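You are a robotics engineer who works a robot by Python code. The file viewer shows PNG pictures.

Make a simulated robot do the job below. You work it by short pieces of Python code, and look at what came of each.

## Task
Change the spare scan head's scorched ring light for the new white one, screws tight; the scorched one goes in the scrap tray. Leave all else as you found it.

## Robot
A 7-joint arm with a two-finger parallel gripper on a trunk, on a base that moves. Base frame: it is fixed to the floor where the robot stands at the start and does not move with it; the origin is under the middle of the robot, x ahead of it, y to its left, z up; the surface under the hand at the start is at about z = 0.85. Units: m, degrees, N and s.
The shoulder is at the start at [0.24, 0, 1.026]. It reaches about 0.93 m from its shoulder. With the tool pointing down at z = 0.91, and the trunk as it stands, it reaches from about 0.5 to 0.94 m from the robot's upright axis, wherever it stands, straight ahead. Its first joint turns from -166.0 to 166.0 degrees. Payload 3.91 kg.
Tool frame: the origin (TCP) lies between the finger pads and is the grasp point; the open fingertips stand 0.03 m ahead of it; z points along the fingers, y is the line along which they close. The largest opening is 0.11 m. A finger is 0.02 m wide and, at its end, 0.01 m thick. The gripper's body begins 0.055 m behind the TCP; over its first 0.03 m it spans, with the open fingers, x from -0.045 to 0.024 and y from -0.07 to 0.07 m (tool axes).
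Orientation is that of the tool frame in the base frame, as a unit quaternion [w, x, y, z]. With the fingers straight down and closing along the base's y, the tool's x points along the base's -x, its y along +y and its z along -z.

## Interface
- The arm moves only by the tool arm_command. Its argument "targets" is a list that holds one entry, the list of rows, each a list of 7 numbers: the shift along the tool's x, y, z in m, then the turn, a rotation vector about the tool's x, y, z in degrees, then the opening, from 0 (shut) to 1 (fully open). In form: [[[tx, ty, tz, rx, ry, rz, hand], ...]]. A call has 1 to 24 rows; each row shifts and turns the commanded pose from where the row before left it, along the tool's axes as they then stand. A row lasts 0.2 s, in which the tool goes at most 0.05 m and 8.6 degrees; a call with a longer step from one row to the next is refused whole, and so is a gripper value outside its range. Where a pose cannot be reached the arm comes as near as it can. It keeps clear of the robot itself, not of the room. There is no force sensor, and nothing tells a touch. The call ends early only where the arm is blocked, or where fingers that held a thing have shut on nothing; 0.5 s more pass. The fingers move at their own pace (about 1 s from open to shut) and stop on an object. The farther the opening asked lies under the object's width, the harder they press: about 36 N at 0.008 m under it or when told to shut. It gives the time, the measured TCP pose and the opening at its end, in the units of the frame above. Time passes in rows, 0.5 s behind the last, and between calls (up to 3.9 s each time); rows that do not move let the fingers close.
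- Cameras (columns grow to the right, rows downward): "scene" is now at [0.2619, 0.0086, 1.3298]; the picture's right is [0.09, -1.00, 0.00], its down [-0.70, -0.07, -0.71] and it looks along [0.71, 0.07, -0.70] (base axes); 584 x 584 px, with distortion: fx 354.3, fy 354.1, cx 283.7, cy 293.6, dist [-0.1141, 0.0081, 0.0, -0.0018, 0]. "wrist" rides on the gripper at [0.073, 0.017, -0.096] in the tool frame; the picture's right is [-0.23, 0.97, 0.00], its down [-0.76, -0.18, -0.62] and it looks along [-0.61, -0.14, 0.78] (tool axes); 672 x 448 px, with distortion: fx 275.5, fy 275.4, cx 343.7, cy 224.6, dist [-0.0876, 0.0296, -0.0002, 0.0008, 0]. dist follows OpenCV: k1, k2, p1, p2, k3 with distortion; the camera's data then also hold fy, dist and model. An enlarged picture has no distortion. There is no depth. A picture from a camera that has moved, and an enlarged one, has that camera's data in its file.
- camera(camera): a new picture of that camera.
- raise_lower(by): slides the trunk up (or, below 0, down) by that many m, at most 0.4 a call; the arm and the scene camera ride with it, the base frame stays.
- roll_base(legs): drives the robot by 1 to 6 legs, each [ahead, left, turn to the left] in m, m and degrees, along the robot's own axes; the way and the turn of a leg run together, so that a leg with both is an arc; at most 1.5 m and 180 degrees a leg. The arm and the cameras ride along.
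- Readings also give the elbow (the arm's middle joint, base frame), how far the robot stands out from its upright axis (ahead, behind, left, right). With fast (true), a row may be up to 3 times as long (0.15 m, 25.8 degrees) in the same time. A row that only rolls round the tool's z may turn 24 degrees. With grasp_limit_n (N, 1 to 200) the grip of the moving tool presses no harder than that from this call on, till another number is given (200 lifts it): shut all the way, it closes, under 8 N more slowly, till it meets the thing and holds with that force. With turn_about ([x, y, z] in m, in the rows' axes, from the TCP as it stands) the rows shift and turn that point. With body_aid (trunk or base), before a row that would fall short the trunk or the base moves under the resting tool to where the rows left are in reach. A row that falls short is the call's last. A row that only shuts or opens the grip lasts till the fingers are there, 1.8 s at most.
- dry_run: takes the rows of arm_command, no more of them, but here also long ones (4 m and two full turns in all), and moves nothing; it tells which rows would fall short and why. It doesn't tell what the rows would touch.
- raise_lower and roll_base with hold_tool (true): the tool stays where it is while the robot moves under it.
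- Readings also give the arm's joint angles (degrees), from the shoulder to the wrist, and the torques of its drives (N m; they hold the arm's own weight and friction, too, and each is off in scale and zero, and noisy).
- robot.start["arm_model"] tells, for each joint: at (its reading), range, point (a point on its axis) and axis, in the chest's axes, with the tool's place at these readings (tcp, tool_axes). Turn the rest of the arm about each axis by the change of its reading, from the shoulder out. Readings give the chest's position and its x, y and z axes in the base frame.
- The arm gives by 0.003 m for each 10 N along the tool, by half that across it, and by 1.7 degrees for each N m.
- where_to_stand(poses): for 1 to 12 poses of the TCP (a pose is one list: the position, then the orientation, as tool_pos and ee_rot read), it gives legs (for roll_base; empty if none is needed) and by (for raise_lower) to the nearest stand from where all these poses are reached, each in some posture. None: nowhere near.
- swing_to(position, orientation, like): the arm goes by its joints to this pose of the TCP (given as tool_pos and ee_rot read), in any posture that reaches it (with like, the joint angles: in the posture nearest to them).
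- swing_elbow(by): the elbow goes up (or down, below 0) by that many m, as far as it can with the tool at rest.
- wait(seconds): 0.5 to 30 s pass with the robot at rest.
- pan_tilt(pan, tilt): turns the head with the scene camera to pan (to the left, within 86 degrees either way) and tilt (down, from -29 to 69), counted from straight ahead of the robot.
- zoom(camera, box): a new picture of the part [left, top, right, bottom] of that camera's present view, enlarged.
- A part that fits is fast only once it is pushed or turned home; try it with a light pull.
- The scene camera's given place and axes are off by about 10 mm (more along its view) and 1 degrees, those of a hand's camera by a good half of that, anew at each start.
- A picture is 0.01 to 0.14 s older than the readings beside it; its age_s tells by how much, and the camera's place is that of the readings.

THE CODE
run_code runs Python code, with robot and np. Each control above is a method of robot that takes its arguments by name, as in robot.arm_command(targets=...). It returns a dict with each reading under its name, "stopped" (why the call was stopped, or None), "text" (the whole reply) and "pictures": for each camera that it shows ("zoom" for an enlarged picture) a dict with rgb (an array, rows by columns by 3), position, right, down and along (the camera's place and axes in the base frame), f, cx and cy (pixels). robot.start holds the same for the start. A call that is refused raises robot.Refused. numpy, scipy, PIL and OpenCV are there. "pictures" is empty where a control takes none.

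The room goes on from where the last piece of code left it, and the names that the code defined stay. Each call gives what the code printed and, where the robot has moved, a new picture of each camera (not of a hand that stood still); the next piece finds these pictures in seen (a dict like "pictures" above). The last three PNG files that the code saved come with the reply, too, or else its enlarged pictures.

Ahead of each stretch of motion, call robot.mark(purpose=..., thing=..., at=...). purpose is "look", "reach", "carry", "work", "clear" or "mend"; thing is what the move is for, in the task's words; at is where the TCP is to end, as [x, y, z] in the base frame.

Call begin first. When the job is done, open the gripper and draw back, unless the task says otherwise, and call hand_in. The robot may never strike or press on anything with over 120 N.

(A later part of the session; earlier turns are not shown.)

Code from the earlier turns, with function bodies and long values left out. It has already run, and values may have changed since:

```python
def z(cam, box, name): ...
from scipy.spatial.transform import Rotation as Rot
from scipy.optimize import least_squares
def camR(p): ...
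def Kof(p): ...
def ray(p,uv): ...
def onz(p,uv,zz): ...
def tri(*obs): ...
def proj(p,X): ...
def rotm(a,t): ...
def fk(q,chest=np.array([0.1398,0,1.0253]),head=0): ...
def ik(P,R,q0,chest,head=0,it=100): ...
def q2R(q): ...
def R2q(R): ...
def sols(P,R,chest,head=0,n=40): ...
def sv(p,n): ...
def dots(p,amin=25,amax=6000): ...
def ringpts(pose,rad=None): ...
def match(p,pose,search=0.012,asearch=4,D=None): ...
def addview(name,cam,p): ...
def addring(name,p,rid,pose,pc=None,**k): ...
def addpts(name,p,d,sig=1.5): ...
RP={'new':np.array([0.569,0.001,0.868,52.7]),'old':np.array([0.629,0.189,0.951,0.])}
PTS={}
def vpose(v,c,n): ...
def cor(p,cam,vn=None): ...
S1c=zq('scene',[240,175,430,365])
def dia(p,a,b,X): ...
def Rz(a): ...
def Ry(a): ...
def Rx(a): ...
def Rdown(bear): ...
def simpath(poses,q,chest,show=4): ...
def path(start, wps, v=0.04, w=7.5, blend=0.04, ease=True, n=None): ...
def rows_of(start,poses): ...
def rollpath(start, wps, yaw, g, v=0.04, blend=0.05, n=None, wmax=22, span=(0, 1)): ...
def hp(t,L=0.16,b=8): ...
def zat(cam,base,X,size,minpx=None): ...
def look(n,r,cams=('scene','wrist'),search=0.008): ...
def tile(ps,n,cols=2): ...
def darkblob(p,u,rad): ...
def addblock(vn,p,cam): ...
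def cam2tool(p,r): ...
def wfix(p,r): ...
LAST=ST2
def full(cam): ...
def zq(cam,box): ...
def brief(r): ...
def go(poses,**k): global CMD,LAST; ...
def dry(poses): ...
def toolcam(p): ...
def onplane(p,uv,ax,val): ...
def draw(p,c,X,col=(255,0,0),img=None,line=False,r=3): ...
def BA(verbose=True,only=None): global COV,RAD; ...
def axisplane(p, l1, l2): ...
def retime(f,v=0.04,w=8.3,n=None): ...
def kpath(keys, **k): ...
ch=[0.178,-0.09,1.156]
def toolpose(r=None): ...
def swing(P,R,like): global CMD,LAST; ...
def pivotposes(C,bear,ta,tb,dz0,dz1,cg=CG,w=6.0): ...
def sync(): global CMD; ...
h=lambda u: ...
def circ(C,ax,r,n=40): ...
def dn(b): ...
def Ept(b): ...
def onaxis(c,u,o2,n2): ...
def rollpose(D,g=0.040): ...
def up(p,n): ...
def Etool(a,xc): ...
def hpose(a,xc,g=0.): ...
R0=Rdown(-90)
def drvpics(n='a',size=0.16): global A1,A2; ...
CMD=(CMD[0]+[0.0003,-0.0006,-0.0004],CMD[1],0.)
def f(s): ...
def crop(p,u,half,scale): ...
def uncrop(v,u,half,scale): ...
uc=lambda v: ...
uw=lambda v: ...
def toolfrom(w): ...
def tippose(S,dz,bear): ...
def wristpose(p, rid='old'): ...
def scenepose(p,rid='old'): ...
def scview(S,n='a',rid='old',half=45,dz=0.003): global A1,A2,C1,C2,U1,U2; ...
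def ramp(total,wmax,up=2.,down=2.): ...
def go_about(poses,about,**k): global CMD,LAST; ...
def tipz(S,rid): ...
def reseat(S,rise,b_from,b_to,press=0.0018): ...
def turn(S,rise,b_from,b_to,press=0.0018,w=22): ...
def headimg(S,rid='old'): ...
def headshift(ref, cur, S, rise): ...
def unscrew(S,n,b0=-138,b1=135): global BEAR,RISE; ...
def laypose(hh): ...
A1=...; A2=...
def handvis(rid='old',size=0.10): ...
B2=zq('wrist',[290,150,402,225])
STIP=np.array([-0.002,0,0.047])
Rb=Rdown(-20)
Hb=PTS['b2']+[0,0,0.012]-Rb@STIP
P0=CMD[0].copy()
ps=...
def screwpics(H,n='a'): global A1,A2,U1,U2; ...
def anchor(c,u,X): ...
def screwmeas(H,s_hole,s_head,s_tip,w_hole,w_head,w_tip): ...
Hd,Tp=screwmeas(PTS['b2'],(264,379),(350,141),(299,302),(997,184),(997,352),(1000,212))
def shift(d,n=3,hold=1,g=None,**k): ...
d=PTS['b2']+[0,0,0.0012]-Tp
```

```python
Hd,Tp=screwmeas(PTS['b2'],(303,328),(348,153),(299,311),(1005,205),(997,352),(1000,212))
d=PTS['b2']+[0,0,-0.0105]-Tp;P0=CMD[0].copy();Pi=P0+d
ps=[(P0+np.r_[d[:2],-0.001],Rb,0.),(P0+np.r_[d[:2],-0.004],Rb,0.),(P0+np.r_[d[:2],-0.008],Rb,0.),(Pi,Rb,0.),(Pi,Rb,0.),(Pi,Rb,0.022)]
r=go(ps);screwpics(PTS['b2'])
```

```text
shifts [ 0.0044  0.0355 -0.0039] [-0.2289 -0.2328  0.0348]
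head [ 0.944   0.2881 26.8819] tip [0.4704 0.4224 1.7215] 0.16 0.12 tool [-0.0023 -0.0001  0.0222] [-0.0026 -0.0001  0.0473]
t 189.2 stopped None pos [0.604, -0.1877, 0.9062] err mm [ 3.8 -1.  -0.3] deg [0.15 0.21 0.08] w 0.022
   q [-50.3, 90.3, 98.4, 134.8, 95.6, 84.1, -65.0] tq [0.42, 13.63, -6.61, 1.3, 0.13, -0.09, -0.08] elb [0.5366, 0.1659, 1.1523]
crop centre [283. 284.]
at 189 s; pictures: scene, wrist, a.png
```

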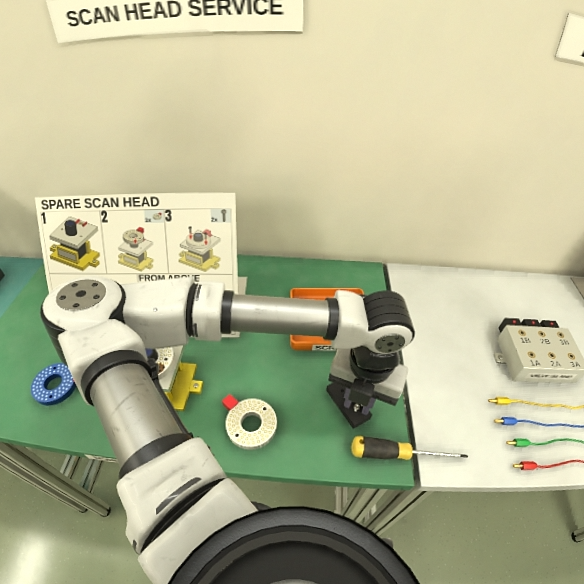

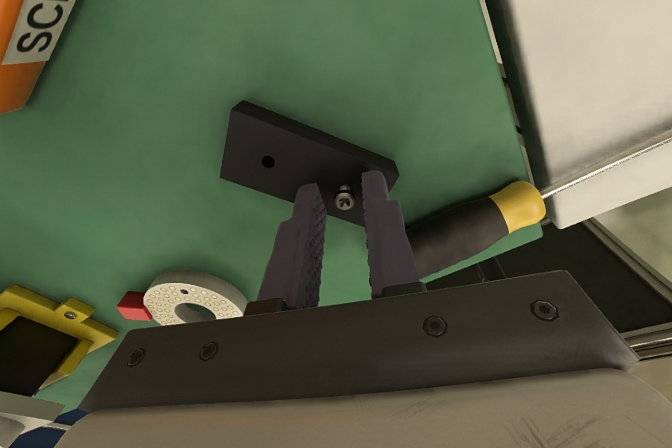

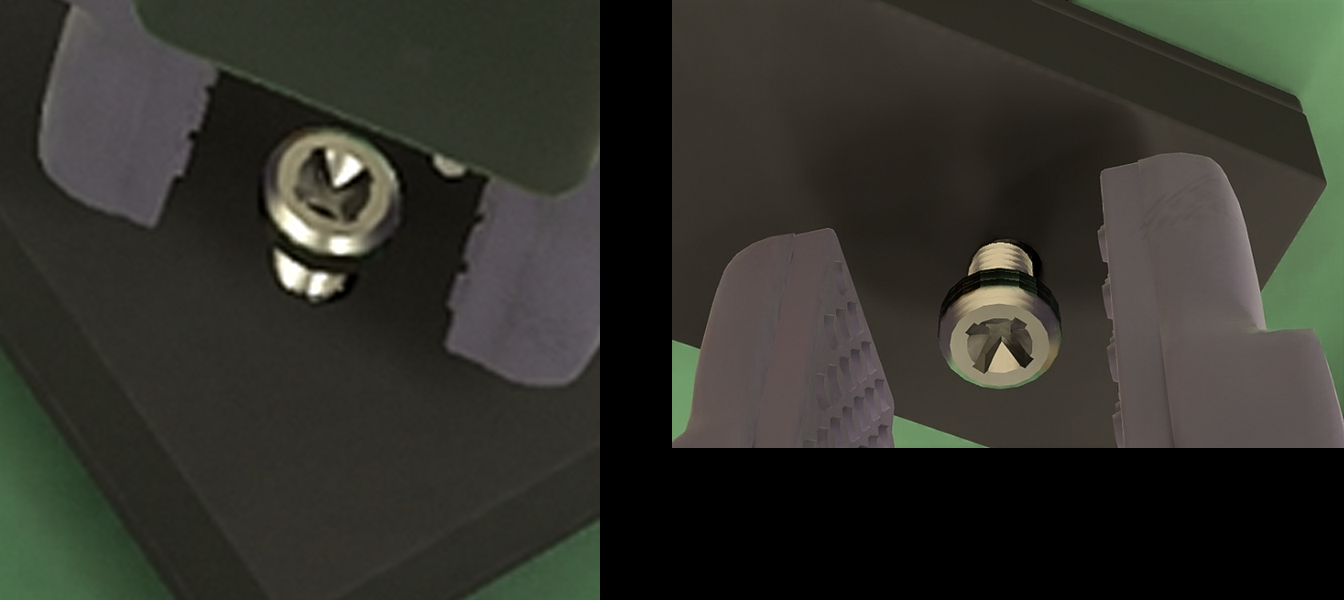

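```python
Hd,_=screwmeas(PTS['b2'],(316,267),(334,178),(334,178),(1006,270),(1000,346),(1000,346));SB2=Hd.copy()
EB=np.array([0.0033,-0.0012,-0.001])
P0=CMD[0].copy();Hs=np.array([0.6269,0.2205,1.008])
ps=kpath([[0,*P0,-20,0,0.022],[0.1,P0[0],P0[1]+0.002,P0[2]+0.03,-21,0,0.022],[0.62,0.622,0.07,1.02,-72,0,0.024],[1,*Hs,-90,0,0.026]],v=0.042)
robot.mark(purpose='reach',thing='left screw',at=[0.627,0.221,0.98])
r=go(ps+[ps[-1]])
p,C,Pv,Rv=handvis();sv(p,'a')
```

```text
shifts [ 0.1898 -0.1754  0.1255] [ 0.1612 -0.2643 -0.172 ]
head [ 0.7199  0.3334 13.4315] tip [ 0.7199  0.3334 13.4315] 0.19 0.19 tool [-0.0031 -0.0001  0.0243] [-0.0031 -0.0001  0.0243]
t 192.2 stopped None pos [0.6268, 0.2178, 1.007] err mm [-0.1 -2.7 -1. ] deg [0.08 0.24 0.08] w 0.0248
   q [-96.6, 90.3, 82.2, 110.6, 87.0, 97.4, 75.6] tq [-0.35, 16.34, -8.62, -0.21, 0.12, -0.1, -0.04] elb [0.2746, 0.2688, 1.1636]
dots 37 hand [0.6272 0.2176 1.0069] err mm [ 0.28 -2.87 -1.15] [0.03 0.18 0.31]
at 192 s; pictures: scene, wrist, a.png
```

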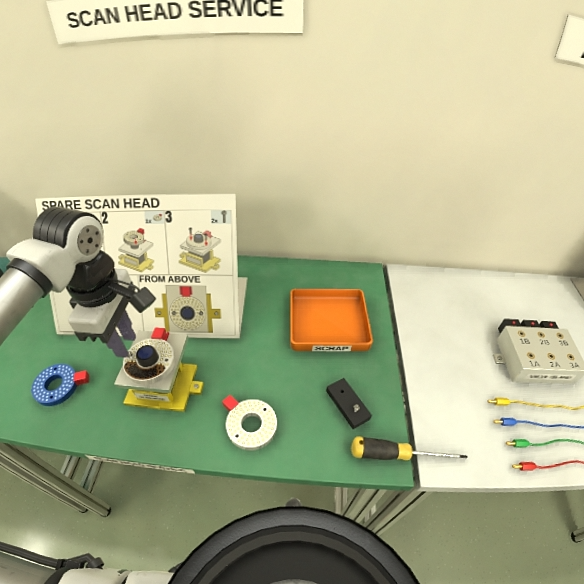

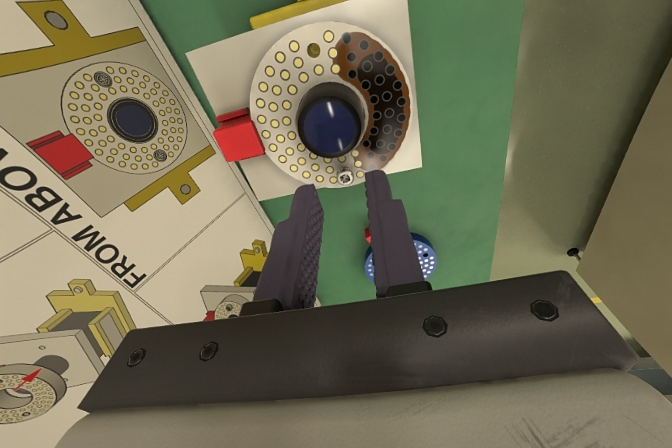

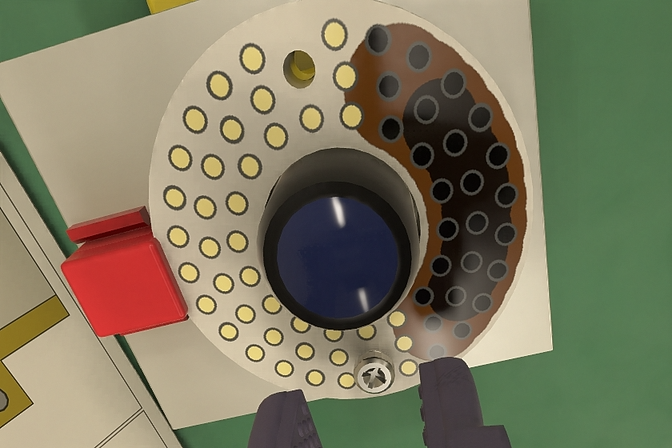

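```python
X=onz(C,(375,376),0.9568);print('screw top',X)
E=np.array([0.0,-0.0014,-0.0007]);Gs=np.array([X[0],0.2212,0.9792])-E
ps=path(CMD,[(Gs+[0,0,0.018],R0,0.023),(Gs,R0,0.021)],v=0.01,blend=0.01)+[(Gs,R0,0.021),(Gs,R0,0.)]
r=go(ps)
B1=zq('wrist',[290,150,402,225])
robot.mark(purpose='carry',thing='left screw',at=(Gs+[0,0,0.004]).tolist())
r=go([(Gs+[0,0,0.0015],R0,0.),(Gs+[0,0,0.0035],R0,0.)])
B2=zq('wrist',[290,150,402,225]);tile([B1,B2],'a')
```

```text
screw top [0.6265 0.2204 0.9568]
t 194.6 stopped None pos [0.6271, 0.2226, 0.9786] err mm [ 0.6 -0.  -1.3] deg [0.16 0.16 0.32] w 0.0101
   q [-97.1, 88.4, 85.2, 110.7, 90.0, 95.2, 76.2] tq [0.08, 16.13, -8.62, 0.07, 0.12, -0.07, -0.04] elb [0.2697, 0.2726, 1.1486]
t 195.3 stopped None pos [0.626, 0.2222, 0.981] err mm [-0.5 -0.4 -2.4] deg [0.16 0.16 0.32] w 0.01
   q [-97.0, 88.6, 84.9, 110.7, 89.7, 95.4, 76.2] tq [0.85, 16.4, -8.21, -0.18, 0.07, -0.01, -0.07] elb [0.2685, 0.2717, 1.1518]
at 195 s; pictures: scene, wrist, a.png
```

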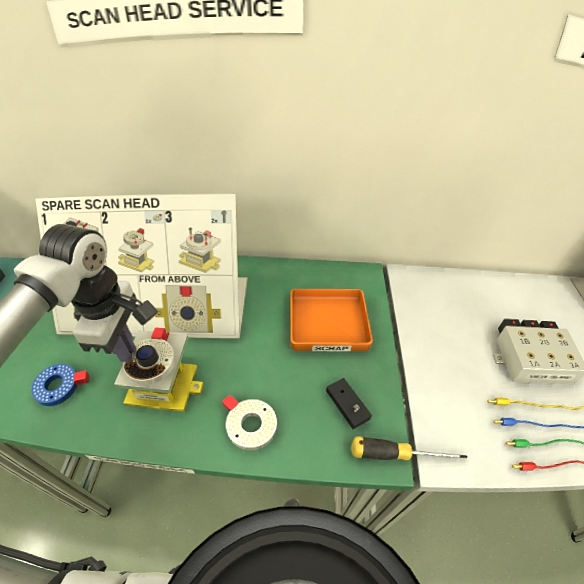

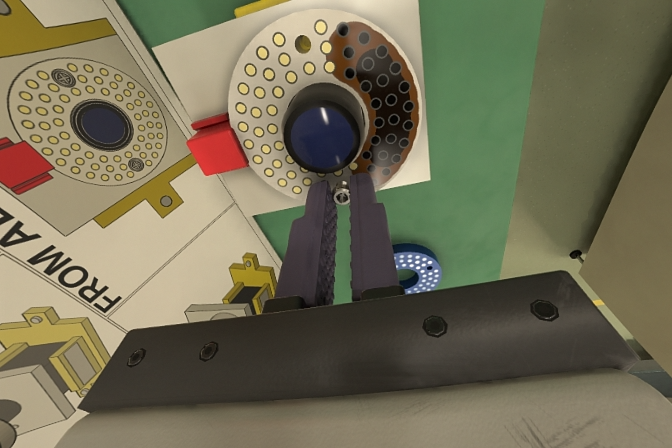

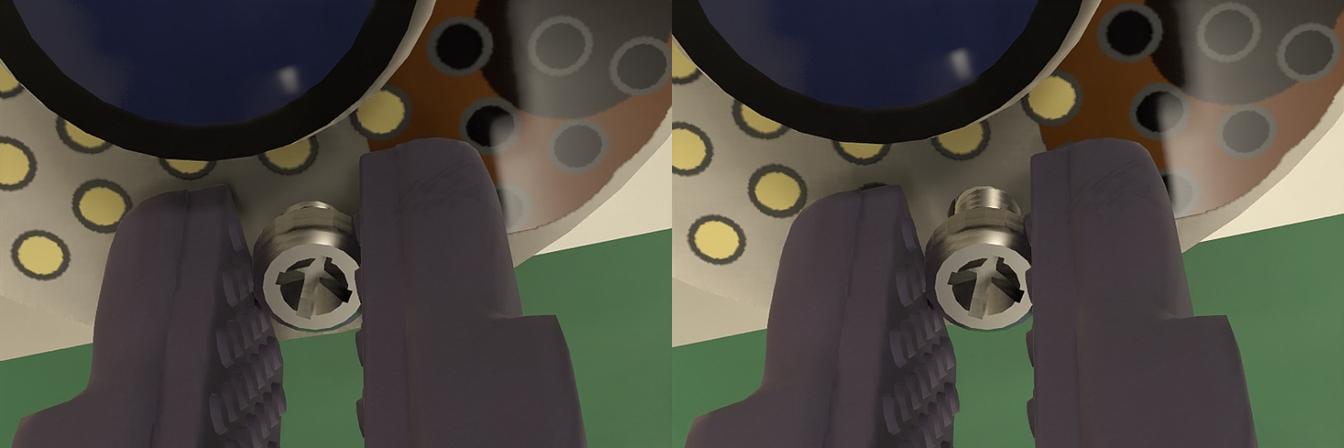

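```python
hd=onplane(toolcam(B2),(313,287),2,0.022);print('head in tool',hd)
STIP=np.array([hd[0],0,0.047])
Hb=PTS['b1']+[0,0,0.008]-Rb@STIP-EB
P0=CMD[0].copy()
ps=[(P0+[0,0,dz],R0,0.) for dz in (0.005,0.012,0.021,0.033,0.046)]
ps+=kpath([[0,*ps[-1][0],-90,0,0],[0.3,0.628,0.10,1.03,-75,0,0],[0.87,Hb[0],Hb[1]+0.018,Hb[2]+0.028,-24,0,0],[1,*Hb,-20,0,0]],v=0.04)
robot.mark(purpose='carry',thing='left screw to the block',at=(Hb-[0,0,0.019]).tolist())
r=go(ps+[ps[-1]]*2)
screwpics(PTS['b1'])
```

```text
head in tool [ 0.0016 -0.0001  0.022 ]
t 199.4 stopped None pos [0.6351, -0.1634, 0.9228] err mm [ 2.7 -2.5 -1.6] deg [0.25 0.07 0.44] w 0.01
   q [-53.3, 94.1, 96.4, 130.8, 91.0, 82.7, -57.7] tq [-0.36, 13.63, -7.28, 0.52, 0.08, -0.08, -0.01] elb [0.5222, 0.1785, 1.1744]
crop centre [285. 286.]
at 199 s; pictures: scene, wrist, a.png
```

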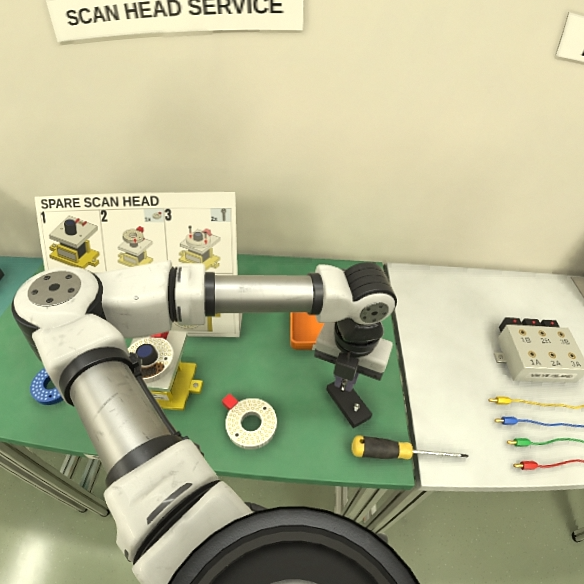

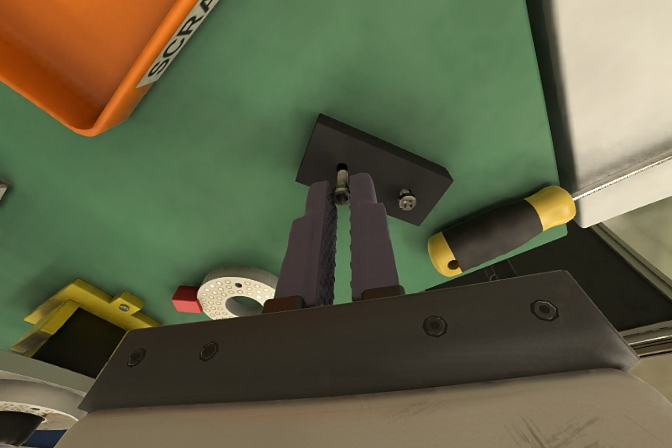

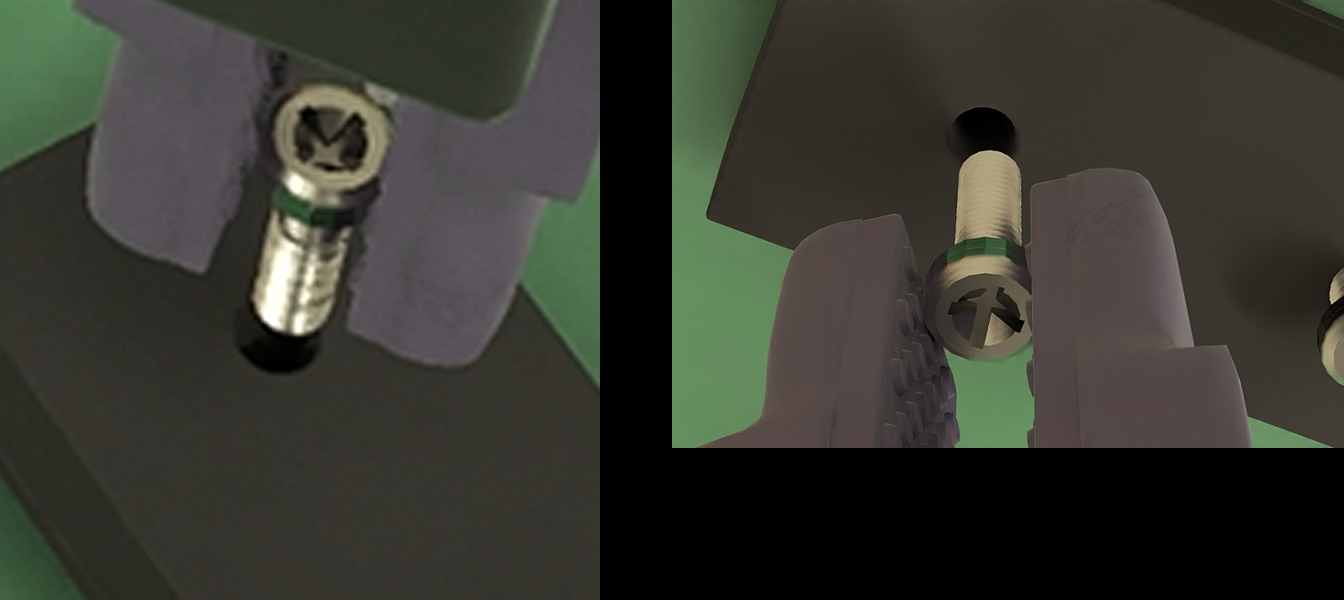

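```python
Hd,Tp=screwmeas(PTS['b1'],(278,336),(331,132),(289,300),(982,135),(985,317),(990,177))
d=PTS['b1']+[0,0,-0.0015]-Tp;d[:2]*=0.4
shift(d,3,hold=0);screwpics(PTS['b1'])
```

```text
shifts [-0.0476  0.077  -0.0371] [-0.2853  0.6308  0.3029]
head [-0.7484 -0.3424 32.7666] tip [-1.0355 -0.1622  7.4119] 0.13 0.21 tool [ 0.0016 -0.0002  0.0219] [ 0.0014 -0.0002  0.0473]
t 200.3 stopped None pos [0.6353, -0.1618, 0.9134] err mm [ 2.5 -0.9 -2.1] deg [0.25 0.07 0.42] w 0.01
   q [-53.2, 93.5, 97.8, 130.5, 92.4, 82.1, -57.5] tq [0.39, 13.49, -7.28, 0.72, 0.15, -0.15, -0.06] elb [0.5211, 0.1769, 1.1719]
crop centre [285. 284.]
at 200 s; pictures: scene, wrist, a.png
```

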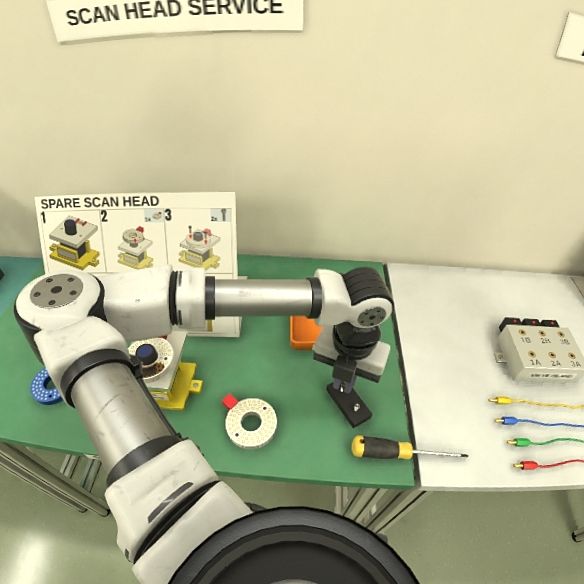

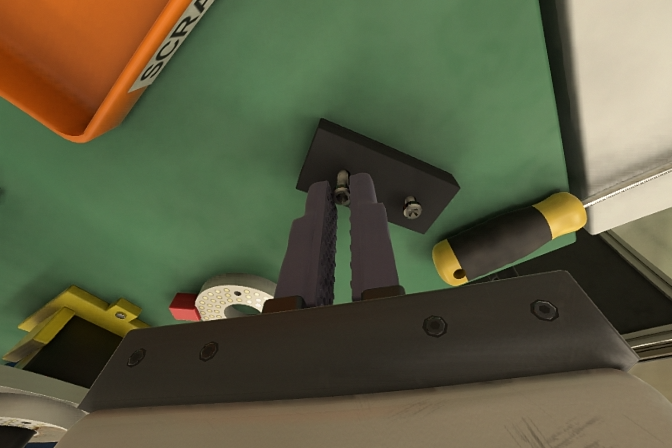

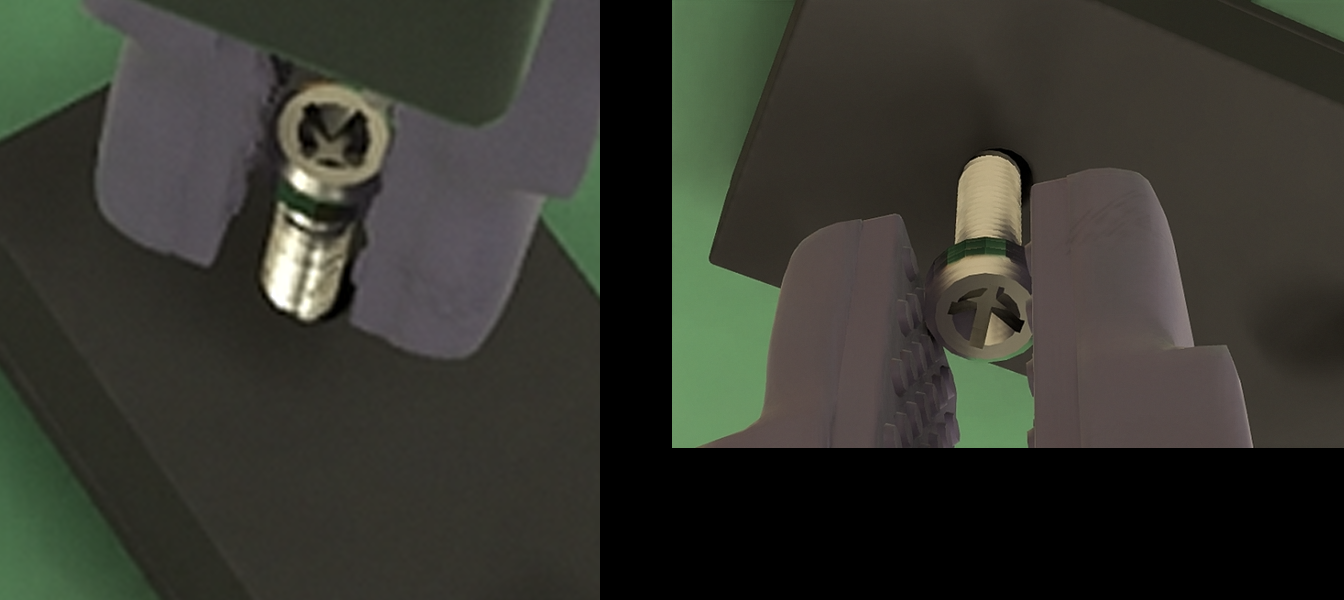

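```python
P0=CMD[0].copy();Pi=P0+[0,-0.0005,-0.009]
r=go([(P0+[0,-0.0004,-0.003],Rb,0.),(P0+[0,-0.0005,-0.0065],Rb,0.),(Pi,Rb,0.),(Pi,Rb,0.),(Pi,Rb,0.022)])
screwpics(PTS['b1'],'b');KEEP=(A1,A2,U1)
Hr=np.array([0.6262,0.1880,1.010])
ps=kpath([[0,*Pi,-20,0,0.022],[0.1,Pi[0],Pi[1]+0.002,Pi[2]+0.03,-20,0,0.026],[0.5,0.63,0.02,1.02,-8,0,0.08],[1,*Hr,0,0,0.11]],v=0.036)
robot.mark(purpose='reach',thing='scorched ring light',at=[0.627,0.187,0.967])
r=go(ps+[ps[-1]]*2)
look(9,LAST,search=0.004)
p,C,Pv,Rv=handvis(size=0.13);sv(p,'a')
```

```text
t 201.6 stopped None pos [0.6369, -0.1618, 0.9056] err mm [ 4.1 -0.4 -0.9] deg [0.13 0.09 0.42] w 0.0219
   q [-53.1, 92.9, 99.0, 130.4, 93.4, 81.5, -57.6] tq [0.52, 14.34, -7.23, 0.69, 0.06, 0.01, -0.06] elb [0.5208, 0.1751, 1.1687]
crop centre [286. 283.]
t 204.7 stopped None pos [0.6267, 0.1874, 1.0077] err mm [ 0.5 -0.6 -2.3] deg [ 0.11  0.11 -0.  ] w 0.1085
   q [-96.4, 95.8, 84.9, 114.7, 82.7, 92.4, -18.7] tq [0.27, 15.89, -7.77, -0.36, 0.19, -0.18, -0.05] elb [0.2737, 0.2701, 1.1972]
S9 new 64 of 64
S9 old 32 of 49
W9 new 36 of 36
W9 old 37 of 37
dots 37 hand [0.626  0.188  1.0072] err mm [-0.16 -0.02 -2.79] [0.15 0.15 0.23]
at 205 s; pictures: scene, wrist, b.png, a.png
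```

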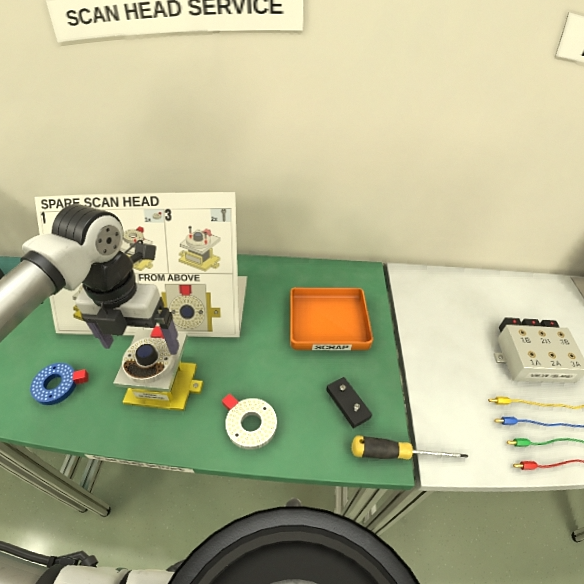

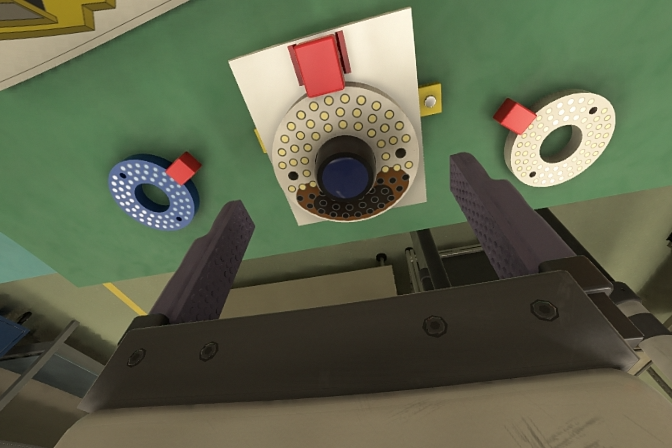

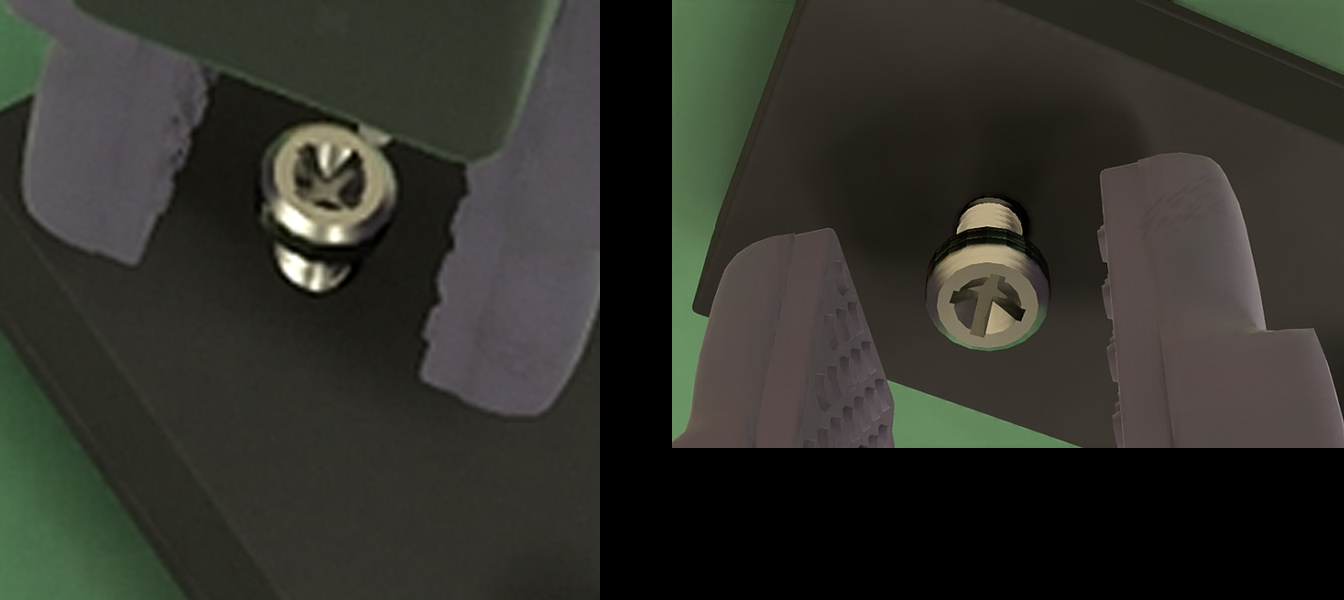

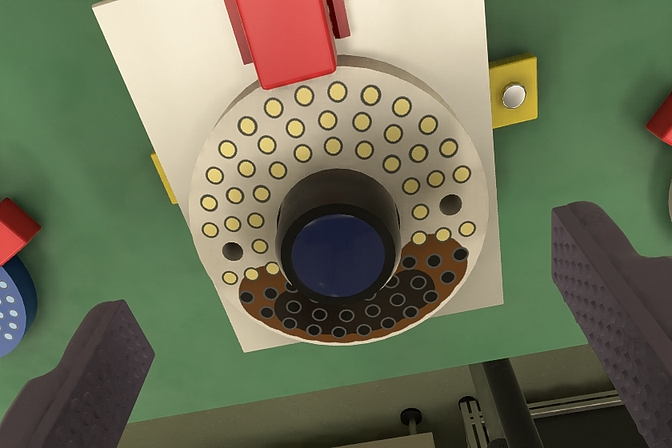

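```python
A1,A2,U1=KEEP;SB1,_=screwmeas(PTS['b1'],(317,257),(331,172),(331,172),(993,227),(988,306),(988,306))
E=Pv-CMD[0];E[2]=-0.0022;CMD=(CMD[0]+E,CMD[1],CMD[2])
Rr=Rdown(0);Gr=np.array([*RP['old'][:2],0.9670]);Hr=CMD[0].copy()
REF9=zq('wrist',[215,5,470,175])
ps=path(CMD,[(Gr+[0,0,0.025],Rr,0.11),(Gr,Rr,0.104)],v=0.012,blend=0.01)+[(Gr,Rr,0.104),(Gr,Rr,0.)]
r=go(ps,grasp_limit_n=25)
p,C,Pv,Rv=handvis(size=0.13);REFG=full('wrist');REFS=zq('scene',[100,308,197,405]);sv(REFG,'a')
robot.mark(purpose='carry',thing='scorched ring light',at=(Gr+[0,0,0.05]).tolist())
r=go([(Gr+[0,0,dz],Rr,0.) for dz in (0.002,0.005,0.009)])
tile([REFS,zq('scene',[100,308,197,405])],'b')
```

```text
shifts [ 0.2375 -0.1964  0.1601] [-0.8015 -0.1555  0.3313]
head [ 0.0513  0.3873 13.2546] tip [ 0.0513  0.3873 13.2546] 0.06 0.06 tool [ 0.0012 -0.      0.0242] [ 0.0012 -0.      0.0242]
t 207.7 stopped None pos [0.6269, 0.1861, 0.9677] err mm [-0.  -0.8  0.7] deg [ 0.23  0.11 -0.  ] w 0.0895
   q [-96.1, 93.3, 89.3, 115.4, 86.9, 89.5, -19.3] tq [0.24, 15.63, -7.69, 0.14, 0.08, 0.03, -0.02] elb [0.2783, 0.2718, 1.1753]
dots 25 hand [0.6274 0.1868 0.9679] err mm [ 0.5  -0.16  0.87] [0.23 0.13 0.18]
t 208.8 stopped None pos [0.6274, 0.1858, 0.9769] err mm [ 0.5 -1.1  0.9] deg [ 0.23  0.23 -0.  ] w 0.0895
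   q [-96.1, 93.9, 88.3, 115.3, 85.9, 90.0, -19.3] tq [-0.02, 16.28, -8.84, -0.65, -0.04, 0.06, 0.04] elb [0.2782, 0.2698, 1.1783]
at 209 s; pictures: scene, wrist, a.png, b.png
```

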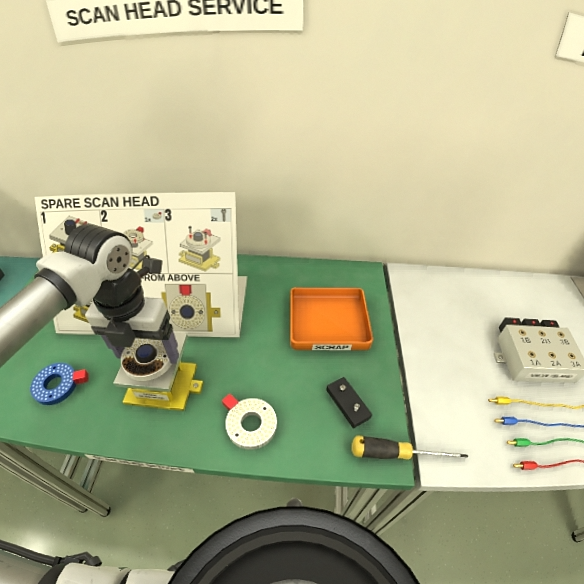

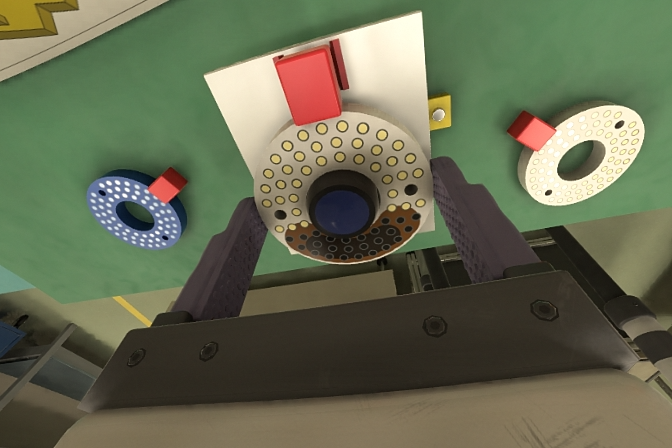

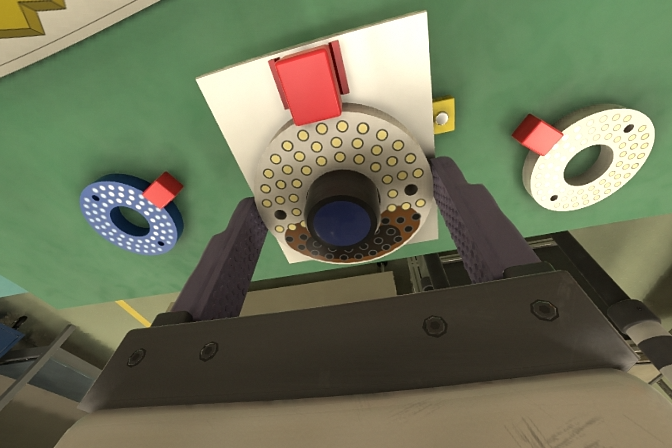

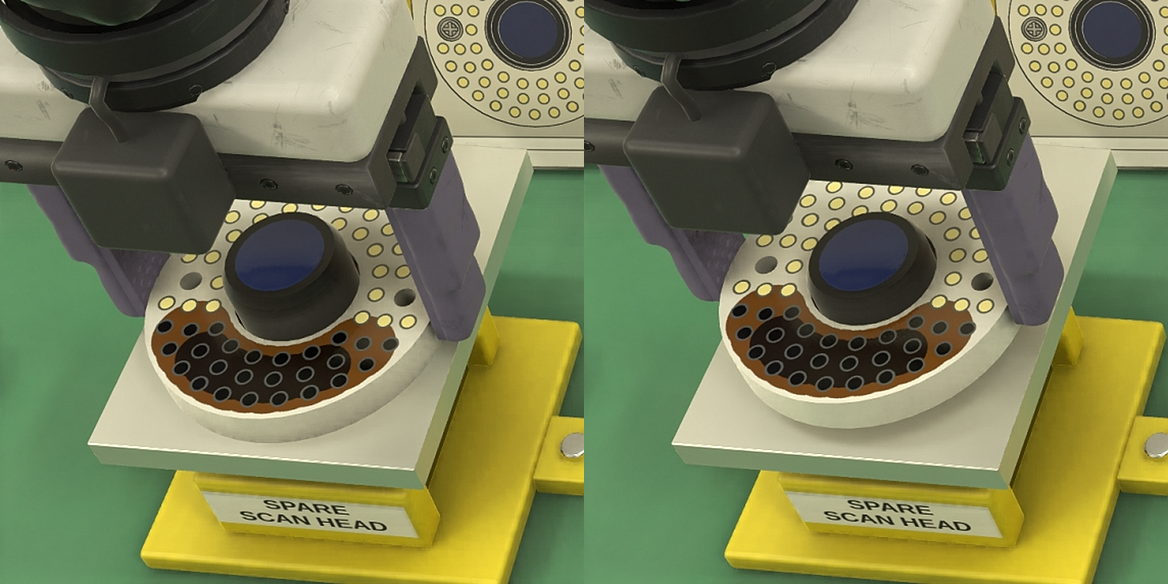

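```python
Tz=zq('scene',[282,270,379,367]);sv(Tz,'a')
s=cor(S1c,'scene','S1');TC=np.array([onz(s,u,0.878) for u in [(268,323),(478,323),(527,475),(277,475)]]);print(TC,TC.mean(0))
Pt=np.r_[TC.mean(0)[:2]+[-0.010,-0.001],0.8905]
P0=CMD[0].copy()
ps=[(P0+[0,0,dz],Rr,0.) for dz in (0.006,0.015,0.026,0.038)]
ps+=kpath([[0,*ps[-1][0],0,0,0],[0.35,0.665,0.04,1.015,2,0,0],[0.85,Pt[0]-0.008,Pt[1]+0.005,0.955,5,0,0],[1,Pt[0],Pt[1],0.915,5,0,0]],v=0.036)
ps+=[(Pt+[0,0,dz],Rdown(5),0.) for dz in (0.013,0.005,0.001)]
robot.mark(purpose='carry',thing='scorched ring light to the scrap tray',at=Pt.tolist())
simpath([p[:2] for p in ps],LAST['joint angles'],ch,6)
r=go(ps)
tile([Tz,zq('scene',[282,270,379,367])],'a')
```

```text
[[ 0.8902 -0.0475  0.878 ]
 [ 0.9047 -0.2168  0.878 ]
 [ 0.7489 -0.2293  0.878 ]
 [ 0.7338 -0.0535  0.878 ]] [ 0.8194 -0.1368  0.878 ]
0 [-96.  94.  88. 115.  85.  90. -19.] 0.0 [[0.275, 0.271, 1.183], [0.627, 0.187, 1.187]]
6 [-90.  97.  84. 120.  81.  91. -32.] 0.0 [[0.314, 0.267, 1.205], [0.641, 0.113, 1.22]]
12 [-59.  98.  89. 112.  82.  88. -56.] 0.0 [[0.49, 0.198, 1.209], [0.737, -0.066, 1.201]]
18 [-42.  91.  98.  96.  90.  82. -58.] 0.0 [[0.568, 0.127, 1.159], [0.809, -0.138, 1.109]]
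20 [-42.  90.  99.  95.  90.  81. -58.] 0.0 [[0.568, 0.126, 1.153], [0.809, -0.138, 1.097]]
t 213.4 stopped None pos [0.8115, -0.1383, 0.8914] err mm [ 2.1 -0.5 -0.1] deg [ 0.35 -0.1  -0.07] w 0.0895
   q [-41.9, 90.4, 98.9, 95.3, 90.6, 81.2, -58.5] tq [0.17, 19.01, -8.77, 0.23, 0.17, -0.02, -0.05] elb [0.5725, 0.1265, 1.1503]
at 213 s; pictures: scene, wrist, a.png
```

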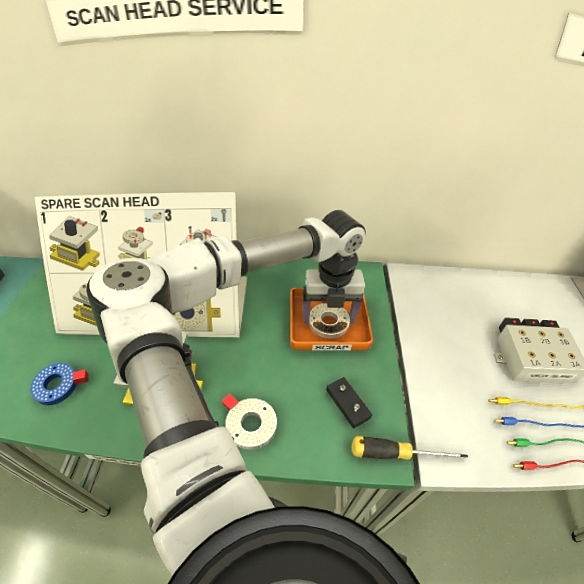

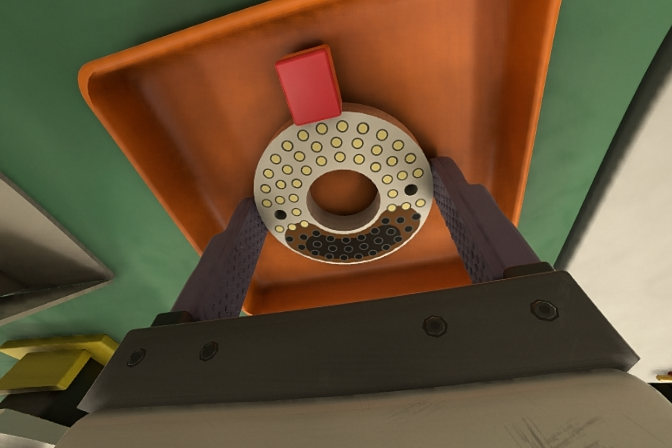

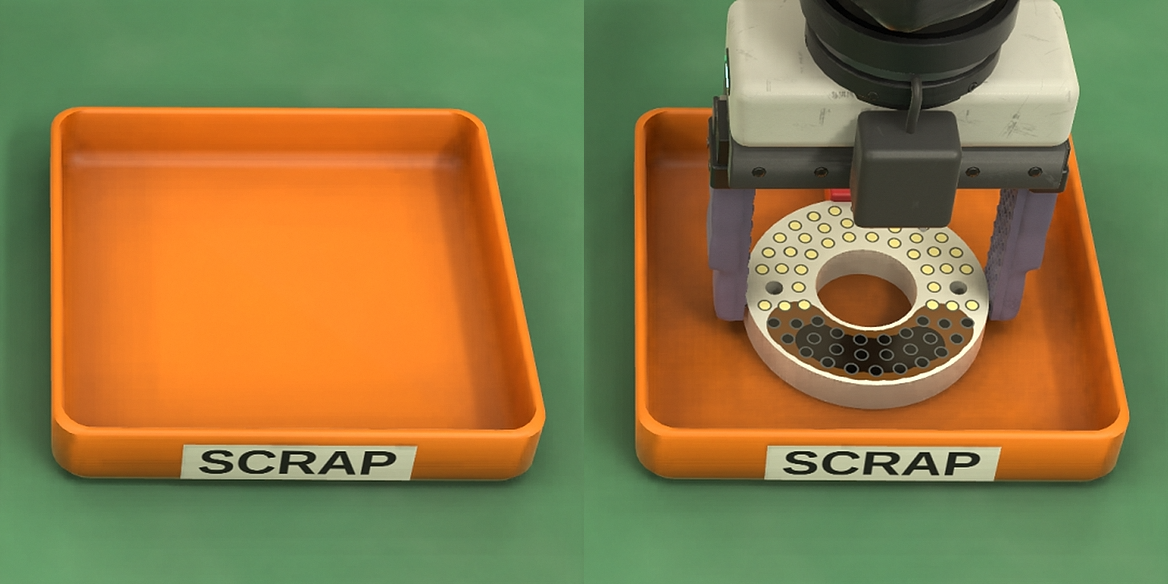

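```python
P0=CMD[0]+[0,0,-0.003];R5=CMD[1]
r=go([(P0,R5,0.),(P0,R5,0.)])
robot.mark(purpose='clear',thing='scorched ring light',at=(P0+[0,0,0.05]).tolist())
r=go([(P0,R5,0.106)])
Gn=np.array([*RP['new'][:2],0.8858]);bn=RP['new'][3];Rn=Rdown(bn)
ps=kpath([[0,*P0,5,0,0.106],[0.2,P0[0]-0.002,P0[1],P0[2]+0.055,6,0,0.11],[0.75,0.60,-0.02,0.955,44,0,0.11],[1,Gn[0]-0.001,Gn[1],0.925,bn,0,0.11]],v=0.036)
simpath([p[:2] for p in ps],LAST['joint angles'],ch,6);dry(ps)
robot.mark(purpose='reach',thing='new white ring light',at=Gn.tolist())
r=go(ps+[ps[-1]]*2)
LIVE=['new']
p,C,Pv,Rv=handvis('new',size=0.13);sv(p,'a')
BARE=zq('scene',[100,308,197,405]);sv(BARE,'b')
```

```text
t 213.9 stopped None pos [0.8117, -0.1384, 0.89] err mm [ 2.3 -0.6  1.5] deg [ 0.35 -0.1  -0.07] w 0.0895
   q [-42.0, 90.3, 99.0, 95.2, 90.7, 81.1, -58.4] tq [-0.32, 17.73, -7.76, -0.36, 0.18, -0.02, -0.02] elb [0.57, 0.1248, 1.1513]
t 214.7 stopped None pos [0.8122, -0.1383, 0.8886] err mm [ 2.8 -0.5  0.1] deg [ 0.35 -0.1  -0.07] w 0.1064
   q [-42.0, 90.2, 99.1, 95.2, 90.8, 81.0, -58.4] tq [0.17, 18.14, -8.3, -0.11, 0.1, -0.07, -0.01] elb [0.57, 0.1248, 1.1513]
0 [-42.  91.  98.  96.  90.  82. -58.] 0.0 [[0.568, 0.127, 1.158], [0.809, -0.138, 1.107]]
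6 [-66.  97.  93. 124.  86.  83. -88.] 0.0 [[0.456, 0.222, 1.198], [0.676, -0.062, 1.159]]
11 [ -88.   97.   98.  142.   92.   80. -107.] 0.0 [[0.328, 0.266, 1.193], [0.563, -0.002, 1.13]]
every row is in reach
t 217.6 stopped None pos [0.5648, -0.0029, 0.9256] err mm [ 2.  -1.3  0.6] deg [-0.2   0.16  0.29] w 0.1095
   q [-87.5, 97.0, 97.3, 142.3, 91.3, 79.9, -107.1] tq [0.63, 13.03, -6.48, -0.53, 0.01, 0.02, 0.04] elb [0.3326, 0.2656, 1.1967]
dots 64 hand [ 0.5648 -0.0025  0.9251] err mm [ 1.9  -0.9   0.12] [-0.16  0.11  0.39]
at 218 s; pictures: scene, wrist, a.png, b.png
```

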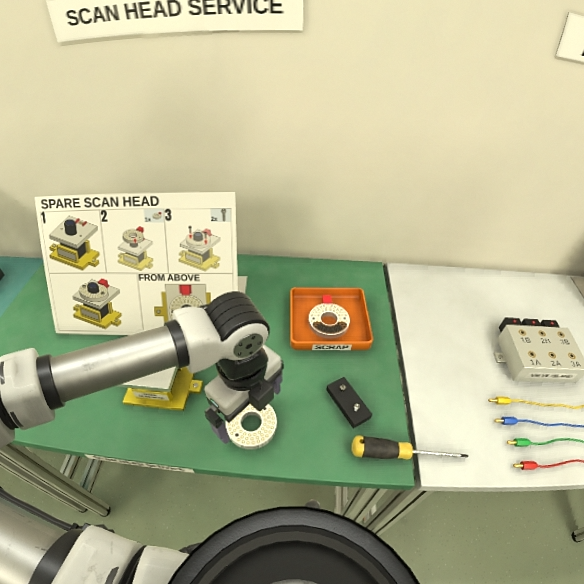

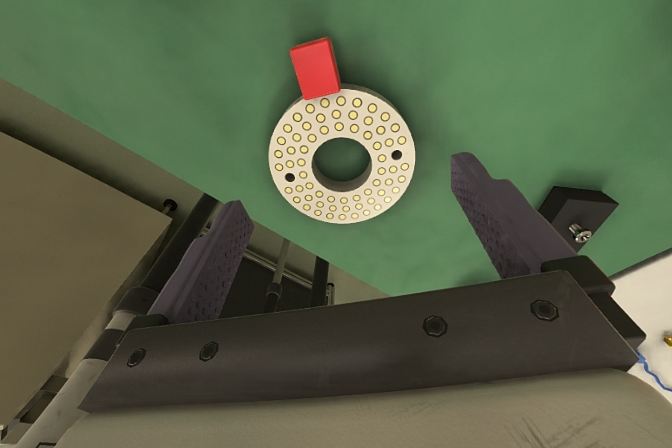

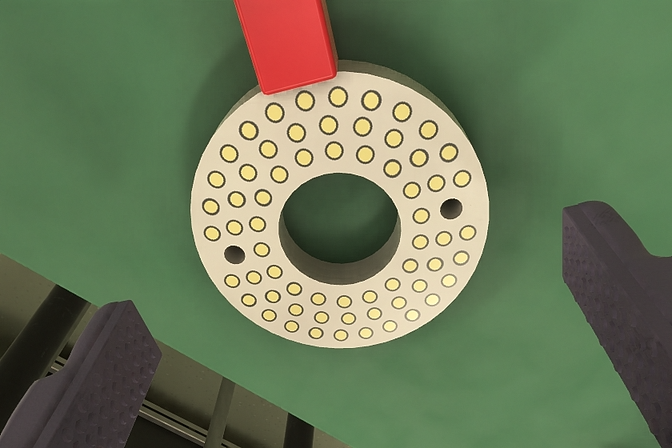

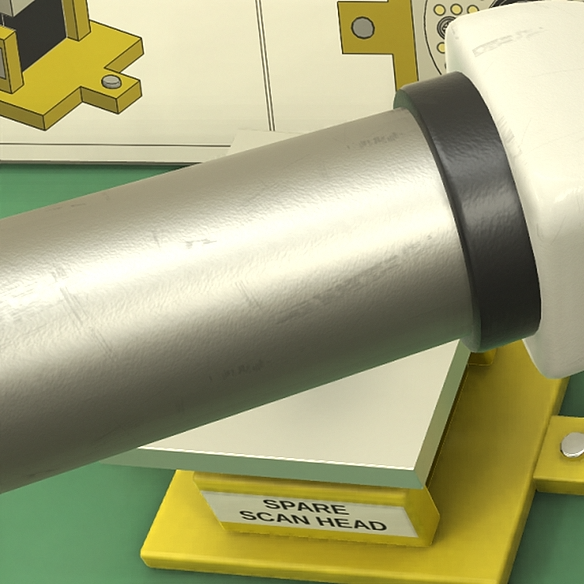

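```python
E=Pv-CMD[0];G_=Gn-E;Rn2=Rdown(bn-0.25)
ps=path(CMD,[(G_+[0,0,0.025],Rn2,0.11),(G_,Rn2,0.104)],v=0.012,blend=0.01)+[(G_,Rn2,0.104),(G_,Rn2,0.)]
r=go(ps)
Hr=np.array([0.6268,0.1874,1.0080])
ps=kpath([[0,*G_,bn-0.25,0,0],[0.22,G_[0]+0.004,G_[1]+0.002,G_[2]+0.06,bn-3,0,0],[0.55,0.595,0.06,1.02,28,0,0],[0.9,0.625,0.178,1.025,2,0,0],[1,*Hr,0,0,0]],v=0.03)
robot.mark(purpose='carry',thing='new white ring light to the scan head',at=[0.627,0.187,0.968])
r=go(ps+[ps[-1]]*3)
def ringinhand():
    p=zq('wrist',[220,105,465,270]);t=toolcam(p)
    # ring frame in the tool: z up = -tool z, x toward the plug
    F=np.diag([1.,-1,-1]);tt=dict(t,position=F@t['position'],right=F@t['right'],down=F@t['down'],along=F@t['along'])
    m=match(tt,np.array([0,0,-0.0205,0.]),search=0.003,asearch=2);idx=[i for i,u in m];U=np.array([u for i,u in m]);X0=ringpts([0,0,0,0])[idx]
    def res(x): return (proj(tt,X0@Rot.from_rotvec(x[3:]).as_matrix().T+x[:3])-U).ravel()
    s=least_squares(res,[0,0,-0.0205,0,0,0],x_scale=1e-3);print('ring in hand',len(m),(s.x[:3]*1e3).round(2),np.degrees(s.x[3:]).round(2),s.fun.std().round(2));return s.x
RH=ringinhand()
N9=zq('wrist',[215,5,470,175]);tile([REF9,N9],'a');N9s=zq('scene',[100,300,197,397]);N9w=zq('wrist',[270,145,420,245]);tile([N9s,N9w],'b')
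```

```text
t 220.7 stopped None pos [0.5634, -0.0035, 0.8853] err mm [ 1.5 -2.8 -0.4] deg [0.21 0.1  0.33] w 0.0895
   q [-86.3, 94.5, 104.4, 141.5, 98.6, 77.6, -108.0] tq [0.67, 13.13, -6.16, 0.62, 0.17, 0.04, -0.08] elb [0.338, 0.2664, 1.1753]
t 223.8 stopped None pos [0.6278, 0.1874, 1.0083] err mm [1.  0.  0.3] deg [-0.11 -0.    0.34] w 0.0895
   q [-96.2, 95.5, 84.6, 114.4, 82.6, 92.5, -18.9] tq [0.43, 16.3, -8.67, -0.3, 0.01, -0.08, -0.07] elb [0.275, 0.2708, 1.1922]
ring in hand 64 [  1.17   0.06 -20.28] [-0.03  0.1  -0.14] 0.15
at 224 s; pictures: scene, wrist, a.png, b.png
```

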